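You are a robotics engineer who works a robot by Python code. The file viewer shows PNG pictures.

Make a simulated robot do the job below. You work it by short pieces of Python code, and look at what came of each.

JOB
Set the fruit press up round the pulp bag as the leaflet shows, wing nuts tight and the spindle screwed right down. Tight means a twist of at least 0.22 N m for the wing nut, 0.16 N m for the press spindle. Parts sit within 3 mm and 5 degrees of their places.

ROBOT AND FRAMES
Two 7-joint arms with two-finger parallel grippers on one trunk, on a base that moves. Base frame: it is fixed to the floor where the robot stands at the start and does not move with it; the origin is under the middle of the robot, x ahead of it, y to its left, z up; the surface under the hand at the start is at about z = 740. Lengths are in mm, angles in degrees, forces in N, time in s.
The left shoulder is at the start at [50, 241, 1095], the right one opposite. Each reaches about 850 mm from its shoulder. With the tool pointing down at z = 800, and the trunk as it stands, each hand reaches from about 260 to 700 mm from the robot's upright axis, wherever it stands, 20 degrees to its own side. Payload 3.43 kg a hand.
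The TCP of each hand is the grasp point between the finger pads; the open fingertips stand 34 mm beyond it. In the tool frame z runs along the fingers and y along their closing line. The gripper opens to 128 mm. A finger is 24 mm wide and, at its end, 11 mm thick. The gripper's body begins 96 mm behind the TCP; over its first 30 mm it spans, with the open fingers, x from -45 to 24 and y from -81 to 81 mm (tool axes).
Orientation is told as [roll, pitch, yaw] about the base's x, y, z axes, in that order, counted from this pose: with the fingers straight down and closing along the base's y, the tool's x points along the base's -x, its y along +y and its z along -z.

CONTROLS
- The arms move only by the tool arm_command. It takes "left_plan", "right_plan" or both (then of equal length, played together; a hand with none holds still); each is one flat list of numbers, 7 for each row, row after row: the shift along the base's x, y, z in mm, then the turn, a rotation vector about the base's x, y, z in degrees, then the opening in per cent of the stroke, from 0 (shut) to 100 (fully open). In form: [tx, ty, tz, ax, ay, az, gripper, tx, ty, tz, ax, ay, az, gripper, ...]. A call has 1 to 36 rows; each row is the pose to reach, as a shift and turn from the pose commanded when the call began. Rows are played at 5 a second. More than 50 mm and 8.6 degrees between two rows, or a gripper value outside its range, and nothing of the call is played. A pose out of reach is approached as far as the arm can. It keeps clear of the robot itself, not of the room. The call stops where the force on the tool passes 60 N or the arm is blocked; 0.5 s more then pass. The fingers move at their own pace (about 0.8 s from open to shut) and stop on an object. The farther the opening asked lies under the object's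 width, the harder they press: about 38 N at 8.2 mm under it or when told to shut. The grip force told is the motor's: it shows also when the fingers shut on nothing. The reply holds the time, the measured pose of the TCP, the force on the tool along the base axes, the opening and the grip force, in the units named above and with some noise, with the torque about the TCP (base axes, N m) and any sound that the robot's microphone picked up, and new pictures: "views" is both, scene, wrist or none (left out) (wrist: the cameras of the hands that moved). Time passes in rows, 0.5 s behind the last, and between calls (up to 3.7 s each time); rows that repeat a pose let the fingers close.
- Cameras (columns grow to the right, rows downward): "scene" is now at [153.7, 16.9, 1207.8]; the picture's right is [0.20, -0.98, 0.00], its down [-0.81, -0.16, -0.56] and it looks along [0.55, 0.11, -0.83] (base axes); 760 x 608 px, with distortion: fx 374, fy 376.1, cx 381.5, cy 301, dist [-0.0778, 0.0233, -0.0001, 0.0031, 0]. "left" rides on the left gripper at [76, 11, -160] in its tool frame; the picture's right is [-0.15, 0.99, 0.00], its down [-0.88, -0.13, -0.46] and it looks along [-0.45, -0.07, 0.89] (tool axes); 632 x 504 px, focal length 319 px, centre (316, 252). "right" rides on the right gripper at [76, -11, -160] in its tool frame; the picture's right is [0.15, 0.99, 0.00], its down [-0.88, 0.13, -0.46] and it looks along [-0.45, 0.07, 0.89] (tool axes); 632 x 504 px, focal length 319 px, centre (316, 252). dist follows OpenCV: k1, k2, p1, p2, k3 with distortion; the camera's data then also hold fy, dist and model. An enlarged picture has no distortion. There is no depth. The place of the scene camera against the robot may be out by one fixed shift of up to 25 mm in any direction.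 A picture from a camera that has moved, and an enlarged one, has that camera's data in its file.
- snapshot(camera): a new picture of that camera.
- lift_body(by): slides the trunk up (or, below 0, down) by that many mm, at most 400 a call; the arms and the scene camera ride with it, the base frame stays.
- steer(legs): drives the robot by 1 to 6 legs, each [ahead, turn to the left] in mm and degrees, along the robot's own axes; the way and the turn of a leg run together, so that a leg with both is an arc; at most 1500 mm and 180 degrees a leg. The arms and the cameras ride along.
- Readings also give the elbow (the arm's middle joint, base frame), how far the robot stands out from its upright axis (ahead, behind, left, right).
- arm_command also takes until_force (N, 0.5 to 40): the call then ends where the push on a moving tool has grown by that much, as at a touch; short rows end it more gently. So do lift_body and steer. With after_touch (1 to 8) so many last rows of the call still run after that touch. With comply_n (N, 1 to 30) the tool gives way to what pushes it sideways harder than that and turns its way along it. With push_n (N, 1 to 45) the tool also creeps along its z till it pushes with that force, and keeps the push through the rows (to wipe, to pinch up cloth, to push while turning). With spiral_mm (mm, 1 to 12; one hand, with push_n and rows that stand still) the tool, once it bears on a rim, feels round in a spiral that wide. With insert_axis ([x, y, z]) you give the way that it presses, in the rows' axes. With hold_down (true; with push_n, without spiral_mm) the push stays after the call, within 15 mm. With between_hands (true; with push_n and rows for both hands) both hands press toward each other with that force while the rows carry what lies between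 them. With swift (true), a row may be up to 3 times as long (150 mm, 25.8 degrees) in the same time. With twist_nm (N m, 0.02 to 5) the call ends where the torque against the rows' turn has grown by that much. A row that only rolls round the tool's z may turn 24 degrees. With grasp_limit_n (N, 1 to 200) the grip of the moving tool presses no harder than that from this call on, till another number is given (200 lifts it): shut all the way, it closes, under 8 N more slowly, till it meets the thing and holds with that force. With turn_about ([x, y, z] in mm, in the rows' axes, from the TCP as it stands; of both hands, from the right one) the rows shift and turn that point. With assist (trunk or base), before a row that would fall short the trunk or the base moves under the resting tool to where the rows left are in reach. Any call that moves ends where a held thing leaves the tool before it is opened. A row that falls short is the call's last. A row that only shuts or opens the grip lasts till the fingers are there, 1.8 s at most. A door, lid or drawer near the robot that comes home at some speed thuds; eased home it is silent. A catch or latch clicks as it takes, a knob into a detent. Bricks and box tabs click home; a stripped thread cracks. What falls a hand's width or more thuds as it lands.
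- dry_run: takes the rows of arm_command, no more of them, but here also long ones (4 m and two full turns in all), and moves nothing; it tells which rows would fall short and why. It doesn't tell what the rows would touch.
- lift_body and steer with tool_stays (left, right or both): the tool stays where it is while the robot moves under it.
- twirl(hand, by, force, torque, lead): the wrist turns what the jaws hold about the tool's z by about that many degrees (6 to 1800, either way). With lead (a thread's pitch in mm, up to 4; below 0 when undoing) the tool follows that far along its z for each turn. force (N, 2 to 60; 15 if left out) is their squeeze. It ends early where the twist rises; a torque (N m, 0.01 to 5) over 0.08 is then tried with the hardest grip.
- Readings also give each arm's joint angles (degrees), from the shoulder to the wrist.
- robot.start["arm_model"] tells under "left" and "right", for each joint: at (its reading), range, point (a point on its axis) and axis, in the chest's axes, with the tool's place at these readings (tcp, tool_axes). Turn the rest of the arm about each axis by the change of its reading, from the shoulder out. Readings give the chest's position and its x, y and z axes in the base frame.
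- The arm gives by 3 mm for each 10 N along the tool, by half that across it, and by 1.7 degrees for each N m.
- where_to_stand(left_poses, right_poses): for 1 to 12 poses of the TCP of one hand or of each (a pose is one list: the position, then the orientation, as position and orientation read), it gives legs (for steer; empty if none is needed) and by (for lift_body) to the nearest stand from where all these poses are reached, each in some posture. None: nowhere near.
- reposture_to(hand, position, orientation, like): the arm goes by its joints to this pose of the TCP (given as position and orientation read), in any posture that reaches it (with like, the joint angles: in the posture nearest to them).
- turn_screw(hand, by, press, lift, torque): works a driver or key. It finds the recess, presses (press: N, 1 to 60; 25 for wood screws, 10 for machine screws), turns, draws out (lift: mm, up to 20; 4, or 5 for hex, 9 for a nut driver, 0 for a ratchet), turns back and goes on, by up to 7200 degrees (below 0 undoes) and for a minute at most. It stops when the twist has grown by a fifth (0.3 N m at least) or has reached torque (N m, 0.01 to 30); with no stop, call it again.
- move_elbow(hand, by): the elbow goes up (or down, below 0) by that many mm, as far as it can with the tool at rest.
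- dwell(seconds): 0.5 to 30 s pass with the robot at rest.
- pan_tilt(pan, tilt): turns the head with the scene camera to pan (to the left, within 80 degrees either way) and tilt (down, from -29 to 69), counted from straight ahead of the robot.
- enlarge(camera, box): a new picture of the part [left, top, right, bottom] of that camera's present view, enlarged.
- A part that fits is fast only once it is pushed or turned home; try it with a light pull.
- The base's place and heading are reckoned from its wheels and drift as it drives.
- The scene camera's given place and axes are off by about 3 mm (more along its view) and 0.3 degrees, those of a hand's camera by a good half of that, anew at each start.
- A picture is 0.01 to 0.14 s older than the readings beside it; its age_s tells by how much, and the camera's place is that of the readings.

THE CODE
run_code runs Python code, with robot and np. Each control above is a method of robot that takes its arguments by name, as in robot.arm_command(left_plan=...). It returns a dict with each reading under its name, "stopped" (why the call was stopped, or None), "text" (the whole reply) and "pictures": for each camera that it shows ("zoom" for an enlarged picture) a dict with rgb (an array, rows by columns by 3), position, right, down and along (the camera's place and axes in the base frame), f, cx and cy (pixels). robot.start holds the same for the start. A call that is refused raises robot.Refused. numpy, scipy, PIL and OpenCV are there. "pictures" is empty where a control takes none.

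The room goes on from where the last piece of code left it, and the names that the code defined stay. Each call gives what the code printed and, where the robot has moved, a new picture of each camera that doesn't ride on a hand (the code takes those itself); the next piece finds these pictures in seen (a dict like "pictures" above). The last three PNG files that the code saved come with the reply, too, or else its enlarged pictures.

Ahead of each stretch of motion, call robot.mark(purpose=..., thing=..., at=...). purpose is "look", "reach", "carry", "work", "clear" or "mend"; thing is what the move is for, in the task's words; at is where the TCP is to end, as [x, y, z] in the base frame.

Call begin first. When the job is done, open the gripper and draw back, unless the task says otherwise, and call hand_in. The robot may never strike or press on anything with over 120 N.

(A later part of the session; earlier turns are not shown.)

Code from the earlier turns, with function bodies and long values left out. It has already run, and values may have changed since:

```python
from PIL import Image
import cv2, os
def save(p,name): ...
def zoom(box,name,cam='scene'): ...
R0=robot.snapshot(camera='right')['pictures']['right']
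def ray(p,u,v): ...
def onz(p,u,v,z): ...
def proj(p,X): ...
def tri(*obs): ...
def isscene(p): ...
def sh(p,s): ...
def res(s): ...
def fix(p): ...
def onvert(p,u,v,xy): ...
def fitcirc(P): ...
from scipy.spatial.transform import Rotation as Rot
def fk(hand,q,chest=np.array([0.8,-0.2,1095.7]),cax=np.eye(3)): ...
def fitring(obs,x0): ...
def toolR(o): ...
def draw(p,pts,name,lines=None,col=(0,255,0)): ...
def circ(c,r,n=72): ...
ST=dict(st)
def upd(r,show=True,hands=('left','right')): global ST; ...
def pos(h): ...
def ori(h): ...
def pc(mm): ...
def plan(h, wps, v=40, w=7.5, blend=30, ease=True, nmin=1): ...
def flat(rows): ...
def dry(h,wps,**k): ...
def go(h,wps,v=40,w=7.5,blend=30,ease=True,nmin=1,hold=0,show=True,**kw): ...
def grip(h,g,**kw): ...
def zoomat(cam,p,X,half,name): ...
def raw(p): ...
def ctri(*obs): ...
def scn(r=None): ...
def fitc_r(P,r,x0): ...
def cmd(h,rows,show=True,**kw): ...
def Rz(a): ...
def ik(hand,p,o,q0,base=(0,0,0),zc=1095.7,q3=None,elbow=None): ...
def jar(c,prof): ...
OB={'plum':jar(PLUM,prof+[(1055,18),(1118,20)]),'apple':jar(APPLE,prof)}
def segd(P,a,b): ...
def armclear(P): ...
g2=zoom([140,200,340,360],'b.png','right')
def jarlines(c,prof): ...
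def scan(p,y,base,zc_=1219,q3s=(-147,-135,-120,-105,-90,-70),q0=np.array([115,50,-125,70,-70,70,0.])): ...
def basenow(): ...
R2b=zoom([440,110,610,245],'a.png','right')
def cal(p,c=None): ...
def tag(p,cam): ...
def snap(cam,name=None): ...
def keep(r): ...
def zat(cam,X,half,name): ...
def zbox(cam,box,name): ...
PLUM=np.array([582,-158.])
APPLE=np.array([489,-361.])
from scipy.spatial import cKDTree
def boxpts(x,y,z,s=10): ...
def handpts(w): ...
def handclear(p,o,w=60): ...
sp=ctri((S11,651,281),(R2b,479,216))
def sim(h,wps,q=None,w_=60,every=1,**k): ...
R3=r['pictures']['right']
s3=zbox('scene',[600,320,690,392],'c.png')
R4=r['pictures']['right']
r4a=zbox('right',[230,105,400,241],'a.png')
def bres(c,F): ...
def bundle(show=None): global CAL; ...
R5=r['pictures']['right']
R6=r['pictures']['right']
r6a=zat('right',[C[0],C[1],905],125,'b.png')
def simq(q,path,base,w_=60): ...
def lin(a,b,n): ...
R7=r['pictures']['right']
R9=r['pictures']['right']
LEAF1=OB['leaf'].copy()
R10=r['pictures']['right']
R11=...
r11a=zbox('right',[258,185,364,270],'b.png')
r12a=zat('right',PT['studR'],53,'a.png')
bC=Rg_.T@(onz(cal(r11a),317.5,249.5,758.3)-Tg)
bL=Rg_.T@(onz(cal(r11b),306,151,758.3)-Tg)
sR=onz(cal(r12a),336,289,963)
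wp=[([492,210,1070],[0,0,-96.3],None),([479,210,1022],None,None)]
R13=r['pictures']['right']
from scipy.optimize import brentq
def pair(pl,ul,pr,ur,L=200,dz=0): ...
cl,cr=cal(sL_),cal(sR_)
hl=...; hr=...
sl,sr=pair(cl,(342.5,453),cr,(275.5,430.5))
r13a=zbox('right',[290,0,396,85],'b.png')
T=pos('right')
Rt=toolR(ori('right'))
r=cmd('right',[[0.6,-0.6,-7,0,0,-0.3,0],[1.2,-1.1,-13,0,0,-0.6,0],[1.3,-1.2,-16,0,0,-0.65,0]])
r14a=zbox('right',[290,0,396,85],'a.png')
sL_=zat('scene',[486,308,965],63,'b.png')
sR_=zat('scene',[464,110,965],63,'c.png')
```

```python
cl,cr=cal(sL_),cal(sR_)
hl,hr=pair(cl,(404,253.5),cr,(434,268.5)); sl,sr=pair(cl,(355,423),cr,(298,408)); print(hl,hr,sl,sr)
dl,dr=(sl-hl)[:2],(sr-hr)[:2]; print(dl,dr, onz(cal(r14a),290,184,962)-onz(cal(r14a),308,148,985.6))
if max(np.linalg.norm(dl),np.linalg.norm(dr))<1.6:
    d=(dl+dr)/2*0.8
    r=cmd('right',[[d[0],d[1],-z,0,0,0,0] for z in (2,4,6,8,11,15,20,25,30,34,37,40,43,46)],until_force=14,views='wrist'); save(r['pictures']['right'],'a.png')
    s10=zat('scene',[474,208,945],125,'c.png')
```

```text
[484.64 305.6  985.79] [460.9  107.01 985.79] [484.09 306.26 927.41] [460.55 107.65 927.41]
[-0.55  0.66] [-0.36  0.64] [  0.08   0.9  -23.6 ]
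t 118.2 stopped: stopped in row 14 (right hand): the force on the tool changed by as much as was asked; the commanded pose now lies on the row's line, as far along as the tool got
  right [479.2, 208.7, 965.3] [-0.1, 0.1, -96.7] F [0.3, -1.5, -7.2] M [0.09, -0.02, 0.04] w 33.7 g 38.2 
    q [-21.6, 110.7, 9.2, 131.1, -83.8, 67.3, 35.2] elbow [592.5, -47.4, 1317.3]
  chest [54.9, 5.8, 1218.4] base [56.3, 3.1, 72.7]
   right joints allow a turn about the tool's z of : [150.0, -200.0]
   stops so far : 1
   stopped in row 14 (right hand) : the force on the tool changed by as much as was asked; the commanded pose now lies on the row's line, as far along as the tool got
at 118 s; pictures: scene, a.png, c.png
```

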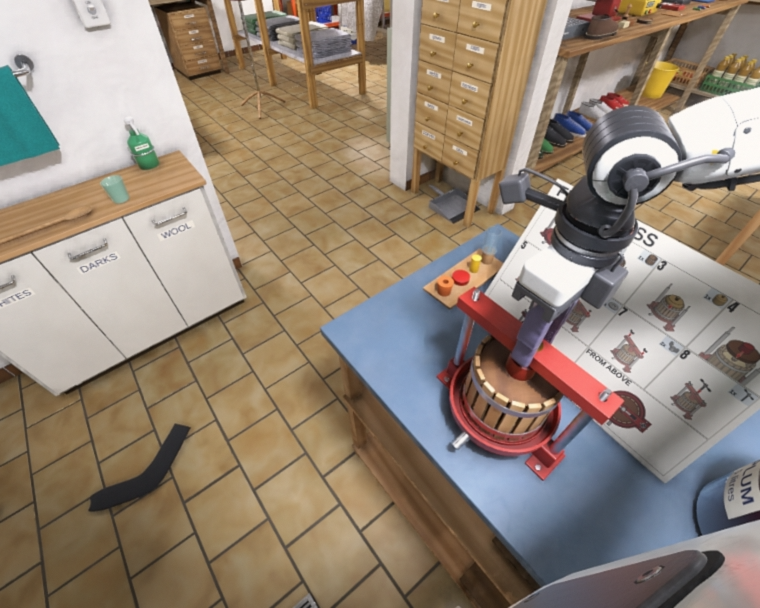

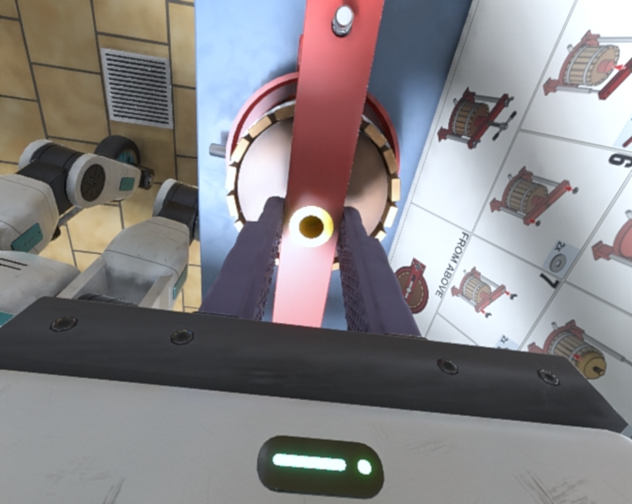

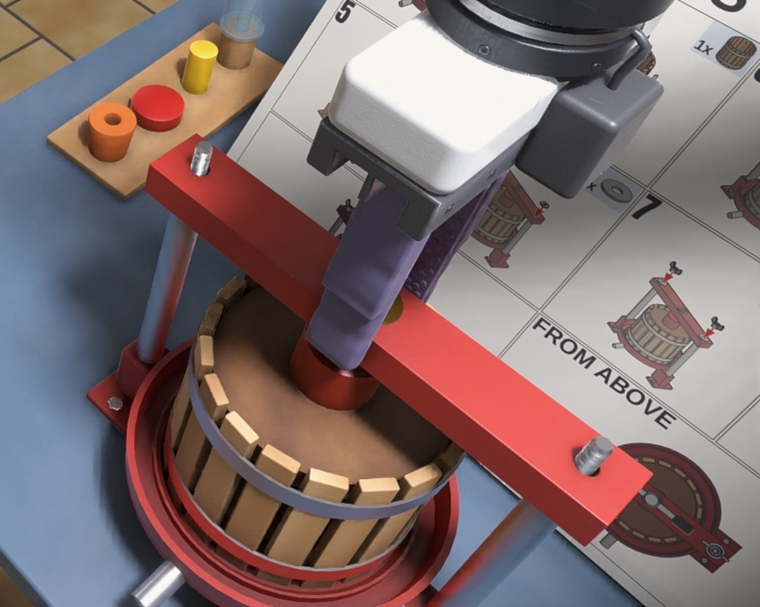

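```python
E1={'wA':ctri((R2b,178,299),(s3,204,263)),'wB':ctri((R2b,307,295),(s3,432,193)),'n1':ctri((R2b,178,219),(g2,262,321)),'n2':ctri((R2b,156,368),(s3,290,365)),
'n2wR':ctri((R2b,192,369),(s3,356,318)),'n2wL':ctri((R2b,130,381),(s3,257,371)),'blkA1':ctri((R2b,133,318),(s3,155,294)),'blkA2':ctri((R2b,102,364),(s3,179,400))}
for k,v in E1.items(): print(k,v)
zb_=E1['wA'][0][2]
for n,(u,v),z in [('n1 wing1',(142,205),zb_+14),('n1 wing2',(219,237),zb_+14),('peg1',(168,247),zb_+5),('blkB1',(238,373),zb_+5),('blkB2',(208,419),zb_+5),('corner',(232,39),zb_-2),('corner',(465,178),zb_-2),('corner',(242,456),zb_-2),('corner',(30,340),zb_-2)]: print(n,onz(cal(R2b),u,v,z))
print('pegB',onz(cal(s3),450,243,zb_-2))
print('washer',fitcirc([onz(cal(s3),u,v,zb_) for u,v in [(150,250),(185,222),(235,240),(259,280),(225,305),(175,288)]])[:2],fitcirc([onz(cal(s3),u,v,zb_) for u,v in [(184,258),(198,248),(224,268),(210,278)]])[:2])
Image.fromarray(R2b['rgb']).crop((70,170,370,430)).resize((1050,910),Image.LANCZOS).save('a.png')
Image.fromarray(s3['rgb']).crop((110,140,520,440)).resize((1025,750),Image.LANCZOS).save('b.png')
```

```text
wA (array([ 652.57, -352.91,  751.28]), [0.3503769813533417, 0.35037698135329454])
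wB (array([ 676.36, -412.46,  755.6 ]), [0.10955358615382862, 0.10955358615381562])
n1 (array([ 689.36, -323.62,  762.59]), [0.554077610399751, 0.5540776103997435])
n2 (array([ 617.37, -355.91,  761.69]), [0.2051790561809843, 0.20517905618097368])
n2wR (array([ 624.51, -367.54,  772.26]), [0.37525040567202234, 0.3752504056719688])
n2wL (array([ 608.24, -340.92,  771.21]), [0.24711087985047267, 0.24711087985035626])
blkA1 (array([ 636.78, -332.64,  758.3 ]), [0.9997484202129533, 0.9997484202130481])
blkA2 (array([ 609.12, -331.24,  755.71]), [0.3404361419004797, 0.34043614190058913])
n1 wing1 [ 689.54 -300.8   765.28]
n1 wing2 [ 688.09 -345.86  765.28]
peg1 [ 675.02 -329.63  756.28]
blkB1 [ 628.17 -402.29  756.28]
blkB2 [ 600.15 -401.92  756.28]
corner [ 771.04 -308.12  749.28]
corner [ 752.66 -456.27  749.28]
corner [ 585.71 -437.44  749.28]
corner [ 607.6  -291.01  749.28]
pegB [ 666.29 -416.33  749.28]
washer (array([ 652.67, -353.37]), np.float64(12.193868577026189)) (array([ 652.69, -353.33]), np.float64(4.409881309581126))
at 118 s; pictures: a.png, b.png
```

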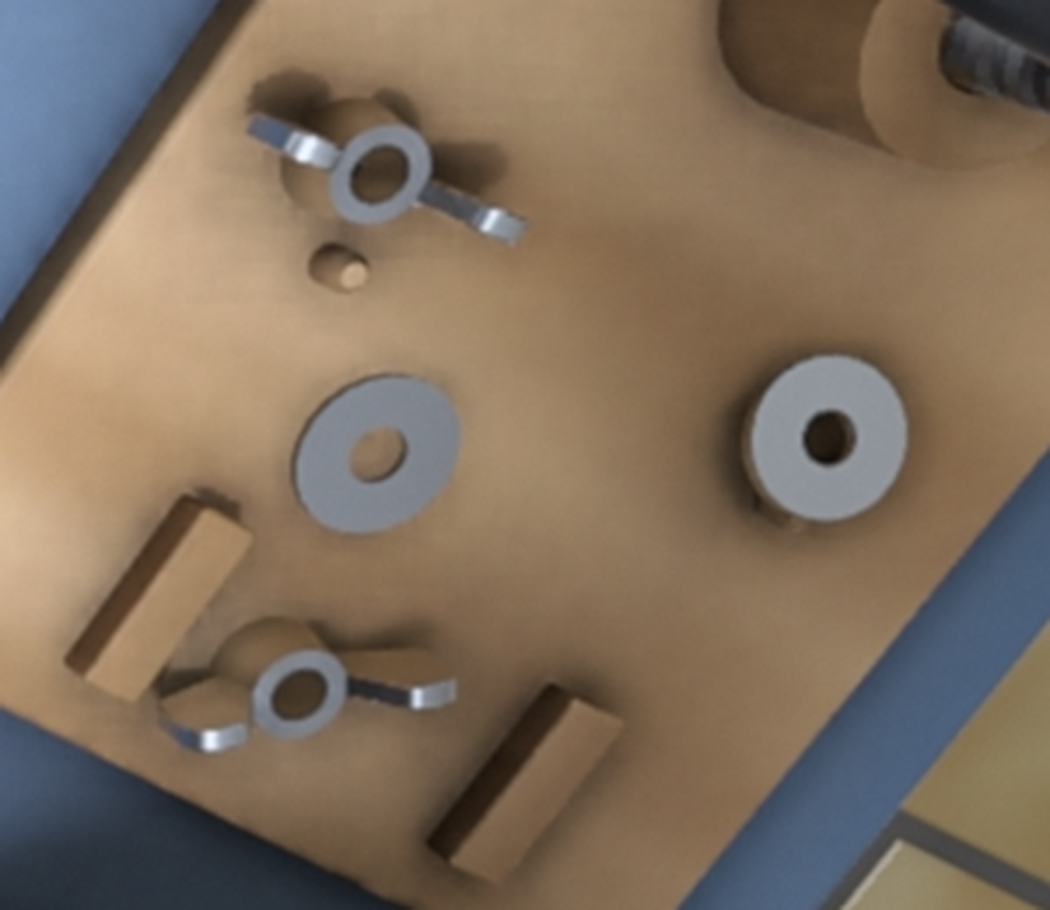

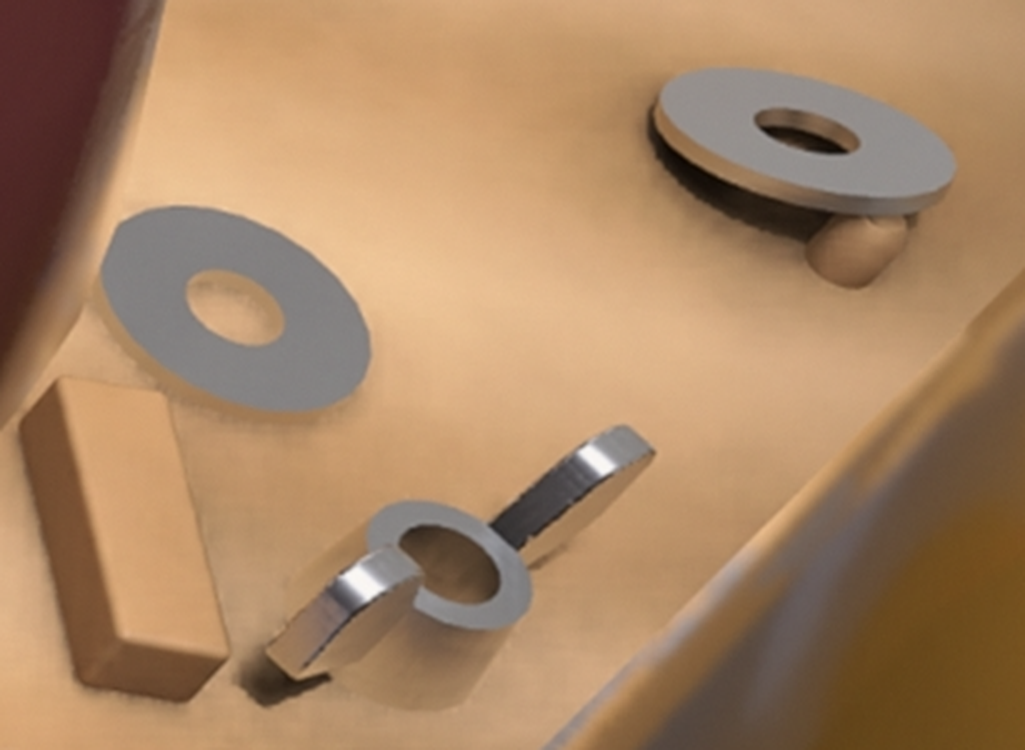

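```python
def T13(X): return (np.array(X)-[467.2,116.1,0])@Rz(-0.6).T+[468.5,110.5,0]
OB1={k:v.copy() for k,v in OB.items()}; OB1['leaf']=LEAF1
OB={k:T13(v) for k,v in OB1.items()}; KD={k:cKDTree(v) for k,v in OB.items()}
wA,wB,n1,n2,spT=[T13(x) for x in (E1['wA'][0],E1['wB'][0],E1['n1'][0],E1['n2'][0],sp[0])]; print(wA,wB,n1,n2,spT)
SR=np.array([468.5,110.5,962.]);SL=np.array([490.5,309.7,962.])
def simpath(q,pts,base,show=True):
    x0=np.array(pts[0],float)
    for x1 in pts[1:]:
        x1=np.array(x1,float); n=int(max(np.linalg.norm(x1[:3]-x0[:3])/25,np.abs(x1[3:]-x0[3:]).max()/10))+1; ma=(999,'');mh=(999,'');me=0
        for x in lin(x0,x1,n):
            q,P,e=ik('right',x[:3],x[3:],q,base,1219); me=max(me,e)
            ma=min(ma,min((v,k) for k,v in armclear(P).items())); mh=min(mh,min((v,k) for k,v in handclear(x[:3],x[3:],50).items()))
        if show: print(x1.round(),q.round(),P[3].round(),'e',round(me),ma,mh)
        x0=x1
    return q
base,zc_=basenow()
cyc=[[479,209,965,0,0,263],[485,200,1070,0,0,255],[670,20,1075,0,0,225],[695,-165,1070,0,0,200],[660,-355,1020,0,0,175],[*wA[:2],783,0,0,175],[660,-355,1020,0,0,175],[695,-165,1070,0,0,190],[660,30,1075,0,0,200],[*SL[:2],1040,0,0,220],[*SL[:2],982,0,0,220],[*SL[:2],1040,0,0,220],[660,30,1075,0,0,200],[695,-165,1070,0,0,190],[*wB[:2],1020,0,0,201],[*wB[:2],785,0,0,201],[*wB[:2],1020,0,0,201],[695,-165,1070,0,0,190],[640,10,1075,0,0,200],[*SR[:2],1040,0,0,220],[*SR[:2],982,0,0,220],[*SR[:2],1040,0,0,220],[640,10,1075,0,0,200],[695,-165,1070,0,0,190],[*spT[:2],1020,0,0,265],[*spT[:2],880,0,0,265]]
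for hd in (base[2],62):
    print(hd); simpath(np.array(ST['right_joint angles']),cyc,(base[0],base[1],hd))
```

```text
[ 648.95 -360.42  751.28] [ 672.11 -420.22  755.6 ] [ 686.04 -331.52  762.59] [ 613.71 -363.06  761.69] [ 730.18 -384.19  868.41]
72.8606229003024
[ 485.  200. 1070.    0.    0.  255.] [ -0. 111.   9. 129. -68.  84.  37.] [ 582.  -83. 1332.] e 0 (162, 'plum') (177, 'leaf')
[ 670.   20. 1075.    0.    0.  225.] [ 44. 133. -57. 110. -63.  77.  11.] [ 489. -213. 1370.] e 0 (156, 'plum') (38, 'leaf')
[ 695. -165. 1070.    0.    0.  200.] [ 55. 147. -80.  98. -62.  77.   3.] [ 418. -265. 1365.] e 0 (159, 'plum') (33, 'leaf')
[ 660. -355. 1020.    0.    0.  175.] [ 107.  147.  -71.   73. -114.  115.   -3.] [ 406. -301. 1150.] e 13 (87, 'apple') (37, 'plum')
[ 649. -360.  783.    0.    0.  175.] [ 150.  147.  -66.   55. -164.  101.  -31.] [ 437. -199. 1007.] e 20 (20, 'apple') (32, 'apple')
[ 660. -355. 1020.    0.    0.  175.] [ 107.  147.  -71.   73. -114.  115.   -3.] [ 406. -301. 1150.] e 19 (28, 'apple') (33, 'apple')
[ 695. -165. 1070.    0.    0.  190.] [102. 138. -74.  98. -96. 115.  21.] [ 450. -287. 1181.] e 12 (83, 'plum') (40, 'plum')
[ 660.   30. 1075.    0.    0.  200.] [102. 117. -79. 112. -87. 112.  48.] [ 536. -219. 1196.] e 0 (46, 'plum') (37, 'leaf')
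[ 490.  310. 1040.    0.    0.  220.] [ 97.  67. -87. 110. -85.  97.  77.] [ 606.   35. 1236.] e 0 (42, 'plum') (60, 'leaf')
[490. 310. 982.   0.   0. 220.] [ 91.  67. -91. 111. -90.  90.  77.] [ 607.   32. 1220.] e 0 (154, 'plum') (181, 'leaf')
[ 490.  310. 1040.    0.    0.  220.] [ 97.  67. -87. 110. -85.  97.  77.] [ 606.   35. 1236.] e 0 (156, 'plum') (190, 'leaf')
[ 660.   30. 1075.    0.    0.  200.] [102. 117. -79. 112. -87. 112.  48.] [ 536. -219. 1197.] e 0 (42, 'plum') (50, 'leaf')
[ 695. -165. 1070.    0.    0.  190.] [100. 138. -74.  98. -95. 114.  21.] [ 449. -288. 1185.] e 0 (52, 'plum') (37, 'leaf')
[ 672. -420. 1020.    0.    0.  201.] [ 103.  146.  -68.   60. -115.  108.  -41.] [ 408. -304. 1169.] e 0 (90, 'apple') (44, 'plum')
[ 672. -420.  785.    0.    0.  201.] [ 134.  146.  -77.   43. -142.   87.  -54.] [ 429. -245. 1052.] e 0 (-5, 'apple') (16, 'spindle')
[ 672. -420. 1020.    0.    0.  201.] [ 112.  143.  -60.   60. -131.  115.  -46.] [ 426. -290. 1141.] e 0 (-5, 'apple') (16, 'spindle')
[ 695. -165. 1070.    0.    0.  190.] [102. 138. -74.  98. -96. 115.  21.] [ 450. -287. 1181.] e 0 (80, 'apple') (44, 'plum')
[ 640.   10. 1075.    0.    0.  200.] [102. 122. -78. 117. -85. 113.  48.] [ 518. -237. 1191.] e 0 (53, 'plum') (43, 'leaf')
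[ 468.  110. 1040.    0.    0.  220.] [ 14. 147. -28. 144. -51.  48.  48.] [ 455. -114. 1470.] e 5 (41, 'plum') (78, 'leaf')
[468. 110. 982.   0.   0. 220.] [ -3. 147. -30. 144. -58.  32.  52.] [ 479.  -40. 1472.] e 9 (248, 'plum') (173, 'leaf')
[ 468.  110. 1040.    0.    0.  220.] [ 14. 147. -28. 144. -51.  48.  48.] [ 455. -114. 1470.] e 9 (253, 'plum') (182, 'plum')
[ 640.   10. 1075.    0.    0.  200.] [ 31. 145. -58. 117. -51.  63.  29.] [ 448. -185. 1435.] e 0 (202, 'plum') (63, 'leaf')
[ 695. -165. 1070.    0.    0.  190.] [ 55. 147. -80.  98. -62.  77.  13.] [ 418. -265. 1365.] e 0 (159, 'plum') (43, 'leaf')
[ 730. -384. 1020.    0.    0.  265.] [  77.  139.  -93.   52.  -75.   87. -100.] [ 446. -287. 1268.] e 0 (153, 'plum') (46, 'plum')
[ 730. -384.  880.    0.    0.  265.] [  95.  136. -111.   47.  -80.   74. -101.] [ 457. -284. 1193.] e 0 (93, 'apple') (2, 'spindle')
62
[ 485.  200. 1070.    0.    0.  255.] [-27. 128.  31. 120. -61.  72.  32.] [ 551.  -82. 1388.] e 0 (197, 'plum') (177, 'leaf')
[ 670.   20. 1075.    0.    0.  225.] [ 31. 115. -33. 106. -69.  85.  19.] [ 521. -240. 1331.] e 0 (112, 'plum') (38, 'leaf')
[ 695. -165. 1070.    0.    0.  200.] [ 47. 134. -66.  99. -63.  77.  11.] [ 432. -299. 1364.] e 0 (159, 'plum') (33, 'leaf')
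[ 660. -355. 1020.    0.    0.  175.] [ 58. 144. -92.  87. -62.  71.   5.] [ 373. -336. 1343.] e 0 (152, 'plum') (37, 'plum')
[ 649. -360.  783.    0.    0.  175.] [  84.  128. -133.   76.  -70.   45.    5.] [ 431. -341. 1225.] e 0 (36, 'apple') (32, 'apple')
[ 660. -355. 1020.    0.    0.  175.] [ 59. 144. -92.  87. -62.  72.   5.] [ 372. -337. 1342.] e 0 (50, 'apple') (33, 'apple')
[ 695. -165. 1070.    0.    0.  190.] [ 46. 134. -66.  99. -62.  76.  20.] [ 432. -297. 1368.] e 0 (152, 'plum') (40, 'plum')
[ 660.   30. 1075.    0.    0.  200.] [ 25. 118. -30. 108. -67.  81.  45.] [ 517. -232. 1349.] e 0 (160, 'plum') (37, 'leaf')
[ 490.  310. 1040.    0.    0.  220.] [-44. 147.  35.  99. -53.  64.  61.] [ 525.   37. 1398.] e 0 (163, 'plum') (60, 'leaf')
[490. 310. 982.   0.   0. 220.] [-52. 147.  34. 100. -59.  57.  64.] [ 535.   55. 1371.] e 0 (230, 'plum') (181, 'leaf')
[ 490.  310. 1040.    0.    0.  220.] [-45. 146.  37.  99. -55.  65.  61.] [ 529.   35. 1393.] e 0 (231, 'plum') (190, 'leaf')
[ 660.   30. 1075.    0.    0.  200.] [ 26. 118. -30. 108. -67.  81.  45.] [ 517. -232. 1349.] e 0 (150, 'plum') (50, 'leaf')
[ 695. -165. 1070.    0.    0.  190.] [ 46. 135. -66.  99. -62.  76.  20.] [ 432. -297. 1368.] e 0 (160, 'plum') (37, 'leaf')
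[ 672. -420. 1020.    0.    0.  201.] [ 66. 140. -94.  70. -65.  78. -32.] [ 386. -345. 1309.] e 0 (157, 'plum') (44, 'plum')
[ 672. -420.  785.    0.    0.  201.] [  98.  129. -133.   56.  -72.   57.  -35.] [ 429. -339. 1179.] e 0 (28, 'apple') (16, 'spindle')
[ 672. -420. 1020.    0.    0.  201.] [ 66. 140. -94.  70. -66.  79. -32.] [ 385. -346. 1307.] e 0 (44, 'apple') (16, 'spindle')
[ 695. -165. 1070.    0.    0.  190.] [ 47. 134. -66.  99. -63.  77.  21.] [ 432. -299. 1364.] e 0 (157, 'plum') (44, 'plum')
[ 640.   10. 1075.    0.    0.  200.] [ 32. 122. -37. 114. -66.  80.  45.] [ 497. -251. 1357.] e 0 (159, 'plum') (43, 'leaf')
[ 468.  110. 1040.    0.    0.  220.] [ -3. 118.   7. 138. -69.  72.  69.] [ 547. -167. 1363.] e 0 (161, 'plum') (78, 'leaf')
[468. 110. 982.   0.   0. 220.] [-15. 117.   5. 140. -81.  63.  74.] [ 561. -143. 1350.] e 0 (167, 'plum') (173, 'leaf')
[ 468.  110. 1040.    0.    0.  220.] [ -4. 117.   7. 138. -69.  72.  70.] [ 547. -167. 1361.] e 0 (171, 'plum') (182, 'plum')
[ 640.   10. 1075.    0.    0.  200.] [ 29. 124. -36. 114. -63.  77.  44.] [ 493. -245. 1370.] e 0 (172, 'plum') (63, 'leaf')
[ 695. -165. 1070.    0.    0.  190.] [ 44. 135. -66.  99. -61.  75.  20.] [ 432. -294. 1372.] e 0 (160, 'plum') (43, 'leaf')
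[ 730. -384. 1020.    0.    0.  265.] [ 68. 129. -89.  61. -70.  82. -92.] [ 436. -329. 1288.] e 0 (158, 'plum') (46, 'plum')
[ 730. -384.  880.    0.    0.  265.] [  84.  123. -115.   58.  -70.   67.  -93.] [ 457. -326. 1227.] e 0 (108, 'apple') (2, 'spindle')
at 118 s; pictures: none, as the robot has not moved
```

```python
robot.mark(purpose='clear',thing='cross beam',at=[490,205,1060])
r=grip('right',pc(52))
r=go('right',[([479,209,1030],None,None),([560,200,1070],[0,0,-112],None)],blend=50)
robot.mark(purpose='reach',thing='washer',at=[649,-360,784])
r=upd(robot.steer(legs=[[0,-10.8]]),hands=('right',))
EPOCH=4
S40=snap('scene'); R14=snap('right','a.png')
sL0=zat('scene',[484,306,955],63,'b.png'); sR0=zat('scene',[461,107,955],63,'c.png')
```

```text
t 119.3 stopped: None
  right [478.1, 207.7, 964.5] [-0.1, 0.1, -96.7] F [-0.1, -1.6, 0.4] M [-0.03, 0.01, -0.02] w 51.8 g 0.0 
    q [-22.0, 110.8, 9.3, 131.0, -84.0, 67.1, 35.1] elbow [591.4, -42.4, 1313.6]
  chest [52.6, 5.2, 1218.8] base [56.3, 3.1, 72.7]
   left_mean force : [0.05, 0.04, -0.03]
   right_mean force : [0.35, -0.16, -0.97]
   right joints allow a turn about the tool's z of : [150.0, -200.0]
   stops so far : 1
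t 120.9 stopped: None
  right [562.9, 203.0, 1070.4] [0.3, -0.4, -112.0] F [0.1, -1.1, -0.4] M [0.01, 0.0, -0.03] w 51.8 g 0.1 
    q [6.0, 107.2, 0.0, 116.4, -72.0, 88.2, 30.0] elbow [583.9, -95.3, 1312.1]
  chest [52.6, 5.2, 1218.8] base [56.3, 3.1, 72.7]
   right joints allow a turn about the tool's z of : [160.0, -200.0]
   stops so far : 1
t 122.1 stopped: None
  right [590.1, 105.9, 1070.2] [0.1, -0.1, -123.0] F [0.3, 0.2, -0.1] M [-0.02, 0.01, -0.03] w 51.8 g 0.0 
    q [6.8, 106.9, -0.7, 116.7, -72.1, 88.1, 30.5] elbow [557.2, -192.7, 1311.5]
  chest [52.3, 5.4, 1218.8] base [54.5, 6.3, 62.5]
   stops so far : 1
at 122 s; pictures: scene, a.png, b.png, c.png
```

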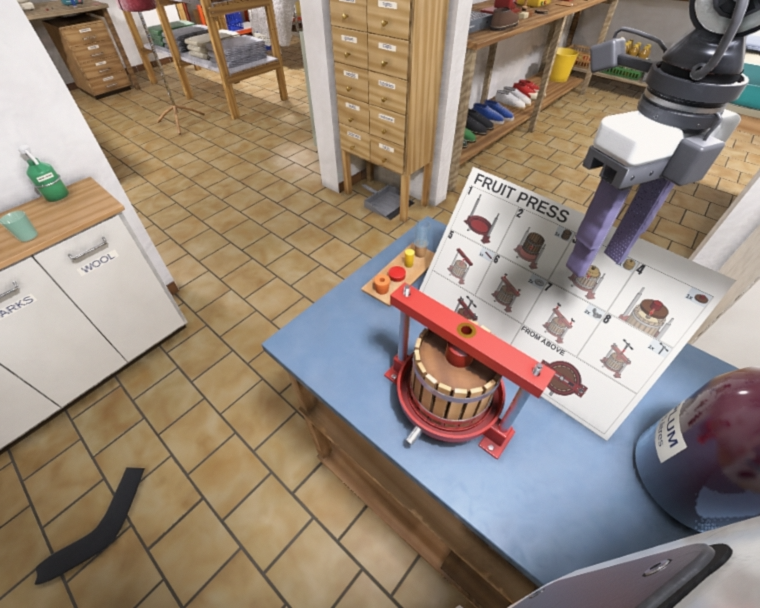

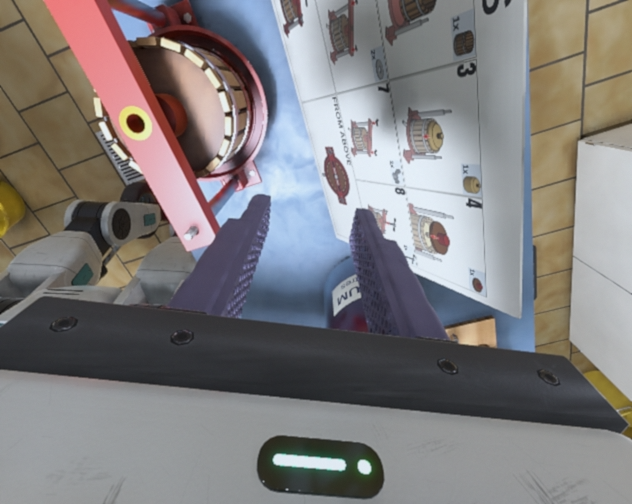

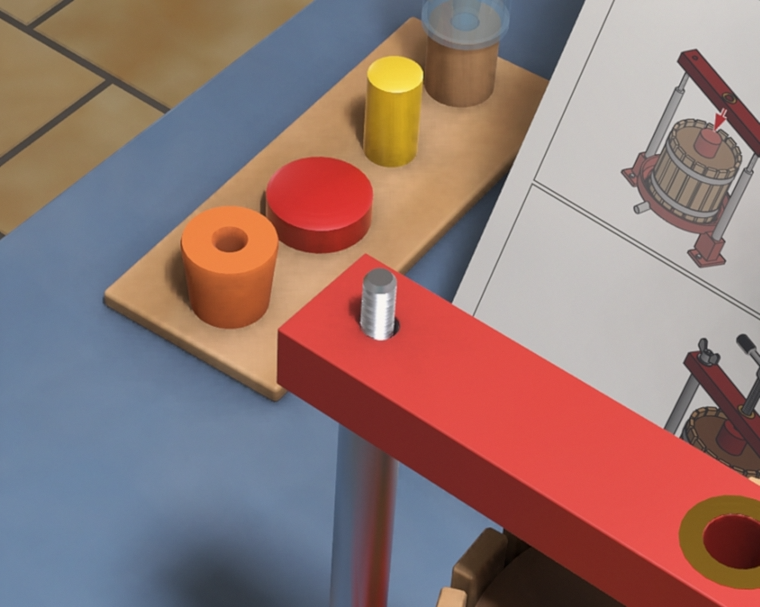

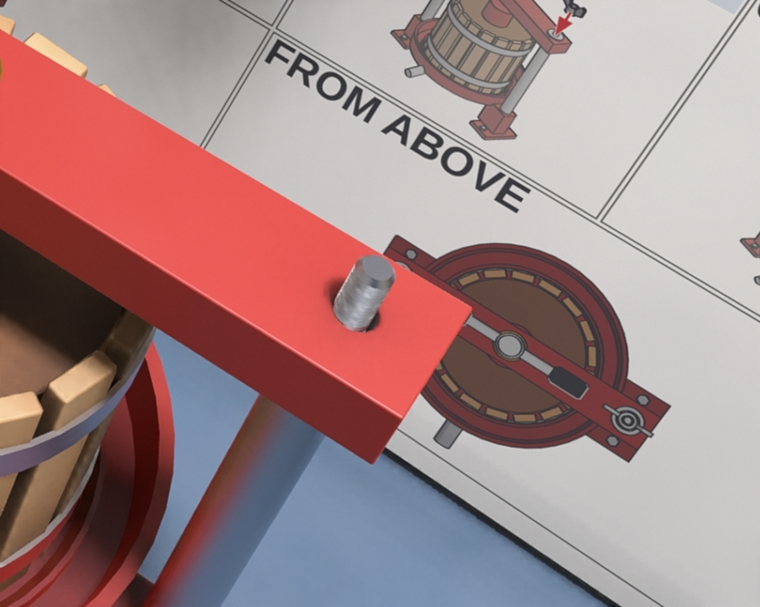

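```python
print(onz(cal(R14),188,236,962.5),onz(cal(R14),135,123,945.3),onz(cal(R14),517,317,1006))
def Y(y):
    y0=ori('right')[2]; return y0+((y-y0+180)%360-180)
wp=[([670,0,1078],[0,0,Y(225)],None),([698,-165,1072],[0,0,Y(203)],None),([655,-358,1030],[0,0,Y(176)],None),([wA[0],wA[1],940],[0,0,Y(175)],pc(50))]
sim('right',wp,blend=60,every=3)
r=go('right',wp,blend=60,views='wrist'); R15=r['pictures']['right']; save(R15,'a.png')
r15a=zat('right',[655,-372,752],85,'b.png'); r15b=zat('right',wB,53,'c.png')
```

```text
[466.67 112.64 962.5 ] [476.17 211.24 945.3 ] [ 706.6   -60.09 1006.  ]
[ 599.   94. 1071.    0.   -0. -124.] e 0 [ 13 108  -8 116 -72  88  29] [ 550 -202 1312] ('plum', 141) ('leaf', 98)
[ 659.    6. 1076.    0.   -0. -135.] e 0 [ 32 120 -37 109 -66  81  16] [ 502 -247 1350] ('plum', 170) ('leaf', 43)
[ 688. -104. 1074.    0.    0. -149.] e 0 [ 42 131 -57 103 -63  77   9] [ 452 -282 1367] ('plum', 163) ('leaf', 43)
[ 686. -217. 1061.    0.    0. -164.] e 0 [ 49 138 -74  97 -61  74   6] [ 409 -307 1368] ('plum', 157) ('plum', 45)
[ 662. -325. 1034.    0.    0. -179.] e 0 [ 55 144 -88  90 -61  72   4] [ 374 -328 1356] ('plum', 174) ('plum', 72)
[ 650. -360.  952.    0.    0. -185.] e 0 [  62  141 -103   87  -64   62    5] [ 381 -341 1321] ('apple', 149) ('apple', 66)
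[ 649. -360.  940.    0.    0. -185.] e 0 [  63  140 -105   87  -65   61    5] [ 383 -342 1316] ('apple', 140) ('apple', 65)
17 rows: every row is in reach
t 126.0 stopped: None
  right [649.2, -360.4, 939.4] [-0.1, -0.3, 175.1] F [-0.2, -0.3, 0.2] M [0.0, 0.02, 0.02] w 48.9 g 0.1 
    q [64.5, 140.2, -104.4, 87.0, -65.8, 62.0, 5.0] elbow [382.5, -344.4, 1311.0]
  chest [52.6, 5.2, 1218.7] base [54.5, 6.2, 62.5]
   right joints allow a turn about the tool's z of : [240.0, -180.0]
   stops so far : 1
at 126 s; pictures: scene, a.png, b.png, c.png
```

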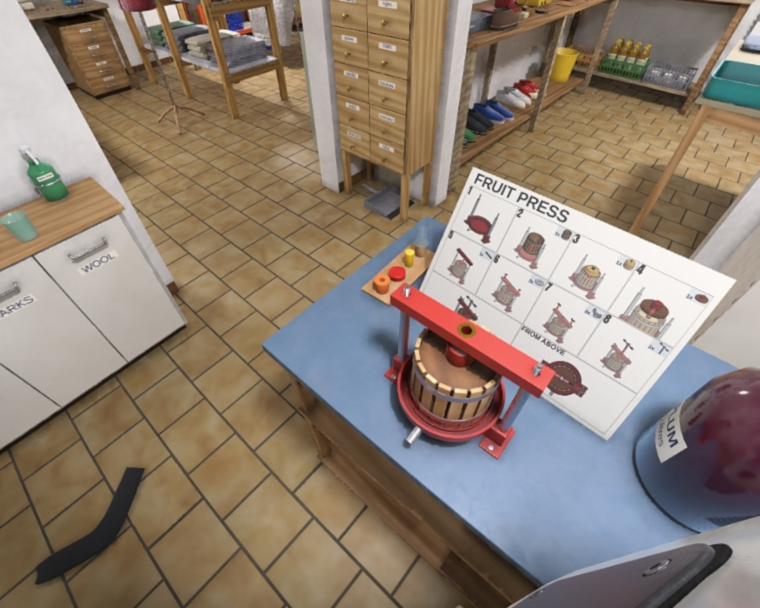

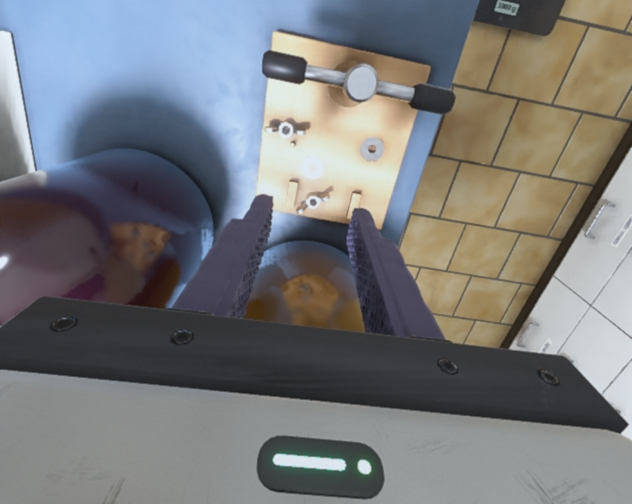

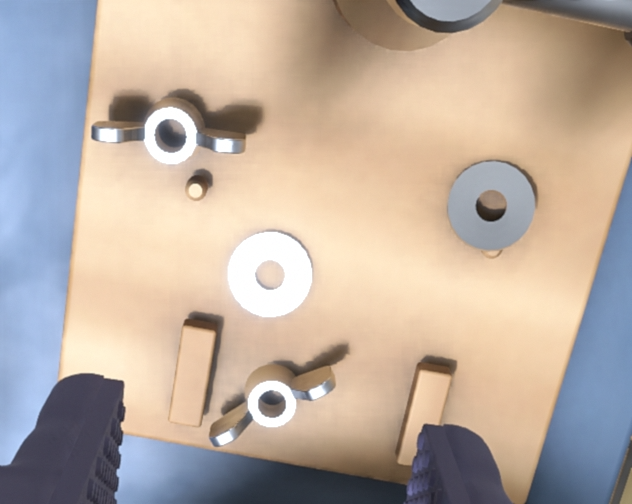

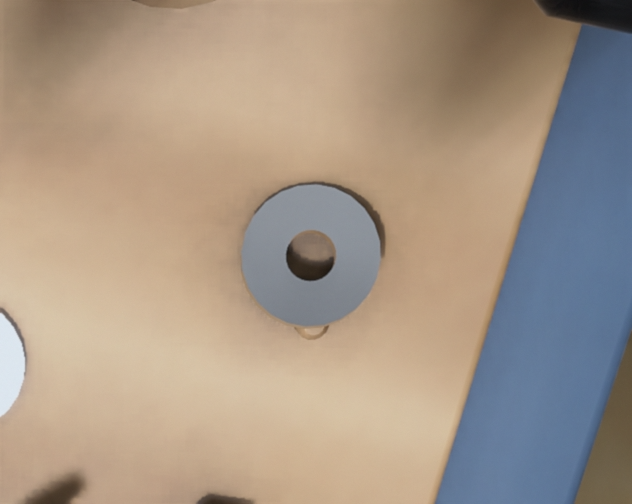

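```python
c=cal(r15a)
M={'wA':(270,275,751.3),'wB':(491,206,755.6),'n1':(171,135,762),'n2':(272,404,762),'n1a':(91,131,767),'n1b':(245,146,767),'n2a':(212,442,767),'n2b':(334,384,767),'peg1':(197,191,757),'peg2':(492,252,757),'blk1':(184,324,757),'blk2':(216,329,757),'blk3':(199,426,757),'blk4':(169,421,757),'blkB':(420,369,757),'blkB2':(398,463,757)}
PM={k:onz(c,*v) for k,v in M.items()}
for k,v in PM.items(): print(k,v)
c=cal(R15); print('spindle',onz(c,360,81,868),onz(c,263,64,859),onz(c,454,100,859))
print('apple',fitc_r([onz(c,u,v,739) for u,v in [(270,245),(300,238),(330,242),(348,251)]],85,[485,-366])[0],'plum',fitc_r([onz(c,u,v,739) for u,v in [(100,151),(140,148),(180,163),(205,195),(216,225)]],85,[580,-166])[0],T13([*APPLE,0]),T13([*PLUM,0]))
wA=PM['wA']
sim('right',[([wA[0],wA[1],784],[0,0,Y(175)],pc(34))],every=2)
r=go('right',[([wA[0],wA[1],812],[0,0,Y(175)],pc(34))],v=30,views='wrist'); R16=r['pictures']['right']; save(R16,'a.png')
r16a=zat('right',wA+[0,0,12],65,'b.png'); r16b=zat('right',PM['wB'],53,'c.png')
```

```text
wA [ 647.93 -358.49  751.3 ]
wB [ 671.74 -418.54  755.6 ]
n1 [ 685.35 -330.12  762.  ]
n2 [ 612.85 -361.28  762.  ]
n1a [ 685.58 -309.67  767.  ]
n1b [ 684.46 -349.97  767.  ]
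n2a [ 601.76 -344.32  767.  ]
n2b [ 621.65 -378.65  767.  ]
peg1 [ 670.73 -337.13  757.  ]
peg2 [ 659.59 -420.37  757.  ]
blk1 [ 633.59 -334.5   757.  ]
blk2 [ 632.73 -343.79  757.  ]
blk3 [ 602.87 -339.8   757.  ]
blk4 [ 603.86 -330.75  757.  ]
blkB [ 624.7  -404.13  757.  ]
blkB2 [ 594.92 -400.86  757.  ]
spindle [ 729.96 -385.11  868.  ] [ 735.78 -322.7   859.  ] [ 722.98 -450.63  859.  ]
apple [ 475.03 -358.63] plum [ 570.61 -160.61] [ 485.3 -366.8    0. ] [ 580.42 -164.79    0.  ]
[ 649. -360.  924.   -0.   -0.  175.] e 0 [  66  139 -107   87  -67   60    5] [ 387 -345 1304] ('apple', 127) ('spindle', 64)
[ 649. -359.  856.   -0.   -0.  175.] e 0 [  73  134 -118   83  -69   52    6] [ 407 -346 1270] ('apple', 79) ('apple', 41)
[ 648. -359.  796.   -0.   -0.  175.] e 0 [  81  129 -130   77  -70   47    6] [ 425 -342 1233] ('apple', 43) ('plum', 31)
[ 648. -358.  784.    0.    0.  175.] e 0 [  84  128 -133   76  -70   46    5] [ 429 -340 1225] ('apple', 36) ('plum', 31)
6 rows: every row is in reach
t 127.8 stopped: None
  right [646.1, -357.5, 812.7] [-0.1, 0.5, 175.1] F [-1.3, -0.1, -0.1] M [0.03, -0.01, -0.03] w 33.8 g 0.0 
    q [77.6, 131.0, -126.5, 80.8, -69.7, 46.7, 6.0] elbow [419.7, -343.0, 1247.8]
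  chest [52.6, 5.3, 1218.4] base [54.5, 6.2, 62.5]
   right joints allow a turn about the tool's z of : [230.0, -180.0]
   stops so far : 1
at 128 s; pictures: scene, a.png, b.png, c.png
```

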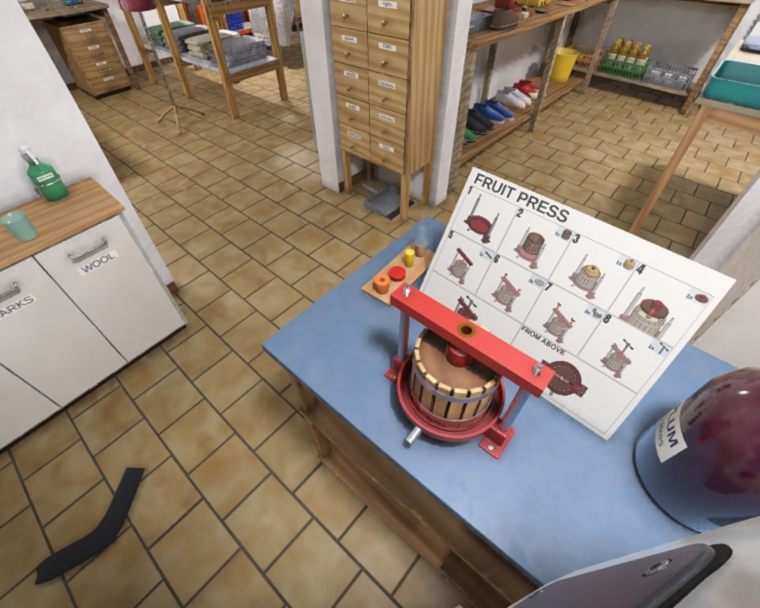

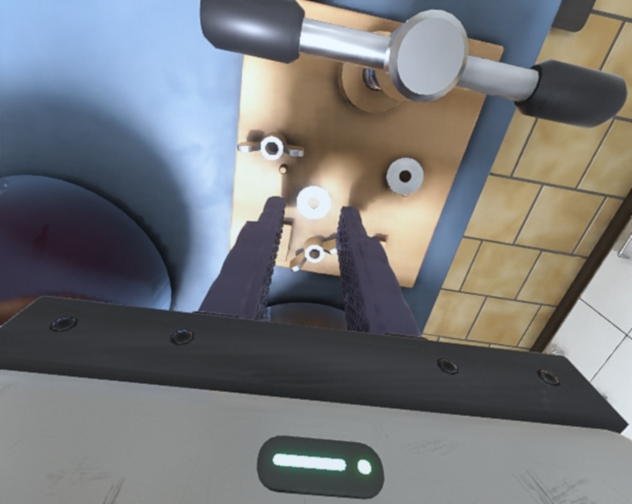

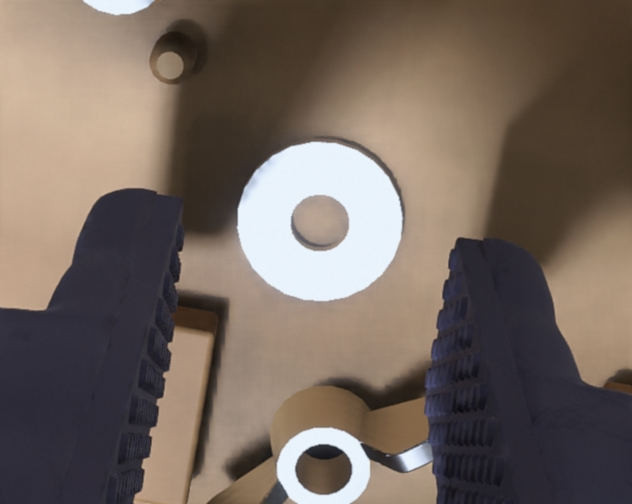

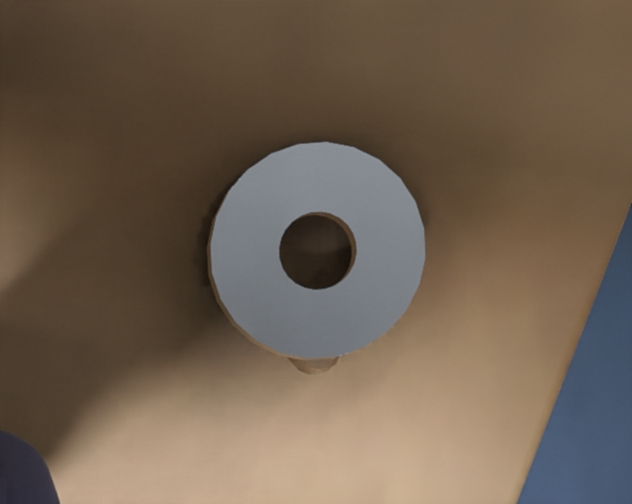

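```python
wA=onz(cal(r16a),320,221,751.3); print(wA,ctri((r16a,320,221),(r15a,270,275)), np.linalg.norm(onz(cal(r16a),237,221,751.3)-onz(cal(r16a),403,221,751.3)))
T=pos('right');Rt=toolR(ori('right'));w_=ST['right_gripper_width']
print(proj(cal(r16a),[T+Rt@np.array([11.7,y,34]) for y in (-w_/2-.7,w_/2+.7)]))
r=go('right',[([wA[0]+0.3,wA[1],797],[0,0,Y(174)],None),([wA[0]+0.3,wA[1],777],None,None)],v=3.5,blend=2,ease=False,until_force=4,views='wrist'); save(r['pictures']['right'],'a.png')
r17a=zbox('right',[250,160,380,264],'b.png')
```

```text
[ 648.69 -358.35  751.3 ] (array([ 646.15, -358.48,  743.34]), [0.022497540323520162, 0.022497540323503835]) 24.23992520599778
[[186.38 196.94]
 [459.66 236.55]]
t 130.3 stopped: stopped in row 10 (right hand): the force on the tool changed by as much as was asked; the commanded pose now lies on the row's line, as far along as the tool got
  right [650.3, -360.3, 785.6] [-0.1, -0.2, 173.8] F [0.3, 0.3, 1.4] M [0.01, 0.01, -0.02] w 33.8 g 0.1 
    q [82.6, 127.8, -132.7, 75.6, -68.2, 45.4, 5.5] elbow [433.1, -335.9, 1230.2]
  chest [52.5, 5.3, 1218.4] base [54.5, 6.2, 62.5]
   right joints allow a turn about the tool's z of : [220.0, -180.0]
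   stops so far : 1
   stopped in row 10 (right hand) : the force on the tool changed by as much as was asked; the commanded pose now lies on the row's line, as far along as the tool got
at 130 s; pictures: scene, a.png, b.png
```

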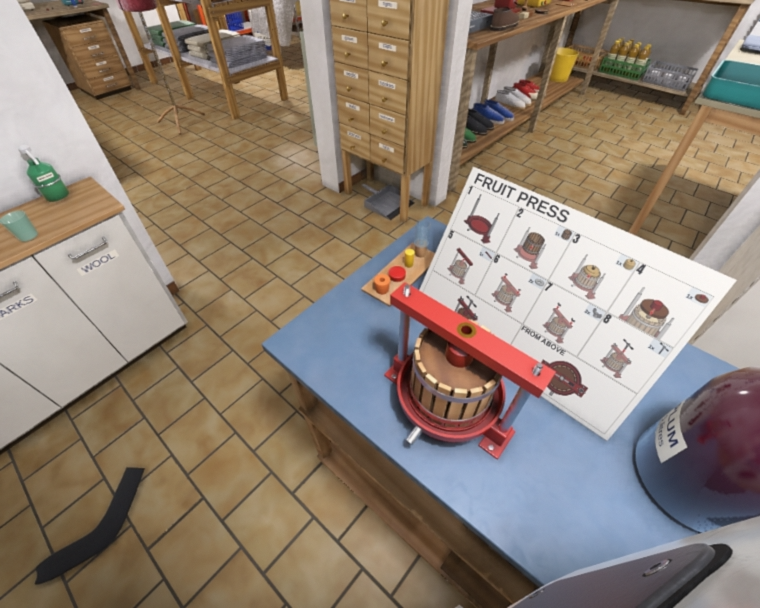

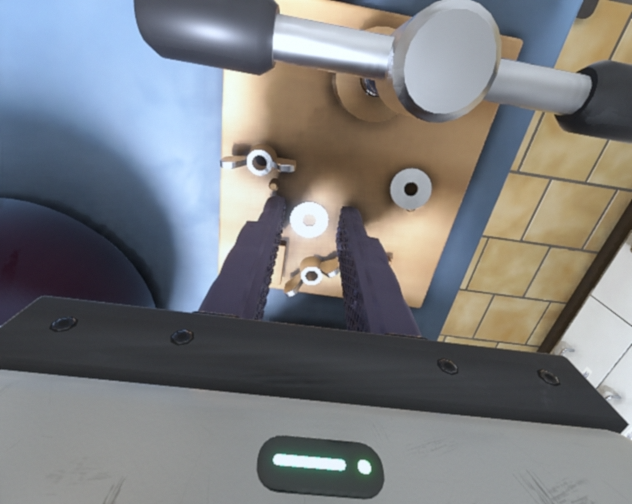

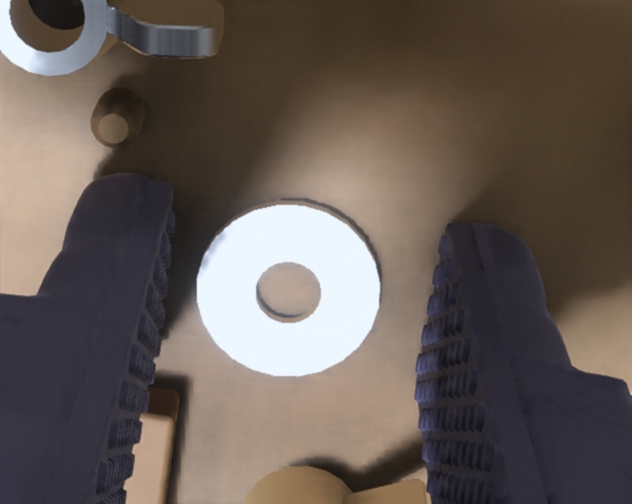

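```python
def toolcam(p):
    c=cal(p); R=p['R']; q=dict(c); q['position']=R.T@(c['position']-p['T'])
    for k in('right','down','along'): q[k]=R.T@c[k]
    return q
def blob(p,seed,tol=25):
    im=cv2.GaussianBlur(np.ascontiguousarray(p['rgb']).astype(np.uint8),(3,3),0); m=np.zeros((im.shape[0]+2,im.shape[1]+2),np.uint8)
    cv2.floodFill(im.copy(),m,seed,0,(tol,)*3,(tol,)*3,4|cv2.FLOODFILL_FIXED_RANGE|cv2.FLOODFILL_MASK_ONLY|(255<<8))
    cs,_=cv2.findContours(m[1:-1,1:-1].copy(),cv2.RETR_LIST,cv2.CHAIN_APPROX_NONE); return [c[:,0].astype(float)+.5 for c in sorted(cs,key=len,reverse=True)]
cs=blob(r17a,(225,290),80); tc=toolcam(r17a); print(tc['position'])
for z in (30,32,34,36): print(z,fitcirc([onz(tc,u,v,z) for u,v in cs[0][::5]])[:2],fitcirc([onz(tc,u,v,z) for u,v in cs[1][::3]])[:2])
print(onz(tc,173,181,34),onz(tc,447,223,34))
```

```text
[  71.35   -8.12 -156.27]
30 (array([-1.58, -1.5 ]), np.float64(11.780732748576453)) (array([-1.57, -1.49]), np.float64(4.15386710477148))
32 (array([-2.36, -1.43]), np.float64(11.907225735956072)) (array([-2.35, -1.42]), np.float64(4.198468325296065))
34 (array([-3.15, -1.36]), np.float64(12.033718723335689)) (array([-3.13, -1.35]), np.float64(4.243069545820651))
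36 (array([-3.93, -1.28]), np.float64(12.160211710715304)) (array([-3.91, -1.28]), np.float64(4.287670766345237))
[  9.84 -17.94  34.  ] [ 9.46 17.51 34.  ]
at 130 s; pictures: none, as the robot has not moved
```

```python
def camA(p):
    A=np.array([p['right'],p['down'],p['along']],float).T; U,_,Vt=np.linalg.svd(A); return U@Vt
ps=[R0,R3,R4,r4a,R5,R6,r6a,R7,R9,R10,R11,r11a,R13,r14a,R15,r15a,R16,r16a,r17a]
A0=Rot.from_matrix([p['R'].T@camA(p) for p in ps]).mean().as_matrix()
for p in ps: print(p['R'].T@(p['position']-p['T']),Rot.from_matrix(p['R'].T@camA(p)@A0.T).as_rotvec(degrees=True))
for i in range(4):
    p=snap('right'); print(p['position'],p['along'].round(4).tolist())
```

```text
[  75.4  -10.  -161.2] [-0.03 -0.07 -0.04]
[  75.15  -10.28 -160.51] [-0.01 -0.12  0.09]
[  75.83  -11.48 -159.05] [-0.09  0.07  0.04]
[  75.83  -11.48 -159.05] [-0.09  0.07  0.04]
[  75.43  -13.14 -160.74] [ 0.04 -0.   -0.05]
[  77.79  -12.1  -159.84] [-0.08  0.01  0.02]
[  77.79  -12.1  -159.84] [-0.08  0.01  0.02]
[  74.83  -10.76 -160.  ] [-0.    0.05 -0.15]
[  75.99  -11.65 -160.37] [ 0.08 -0.06  0.01]
[  76.26  -10.68 -158.48] [ 0.06  0.   -0.03]
[  76.83  -10.57 -159.76] [ 0.03  0.1  -0.02]
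[  76.83  -10.57 -159.76] [ 0.03  0.1  -0.02]
[  77.33  -11.34 -158.74] [ 0.18 -0.08  0.1 ]
[  76.15  -11.81 -158.25] [-0.15 -0.1   0.08]
[  76.96  -11.77 -161.28] [ 0.04  0.01 -0.03]
[  76.96  -11.77 -161.28] [ 0.04  0.01 -0.03]
[  75.72  -11.27 -159.13] [ 0.02  0.01 -0.05]
[  75.72  -11.27 -159.13] [ 0.02  0.01 -0.05]
[  74.01  -11.1  -159.74] [-0.02 -0.01  0.07]
[ 725.6 -357.6  945.1] [-0.4587, -0.0151, -0.8885]
[ 725.6 -357.6  945.1] [-0.4587, -0.0151, -0.8885]
[ 725.6 -357.6  945.1] [-0.4587, -0.0151, -0.8885]
[ 725.6 -357.6  945.1] [-0.4587, -0.0151, -0.8885]
at 130 s; pictures: none, as the robot has not moved
```

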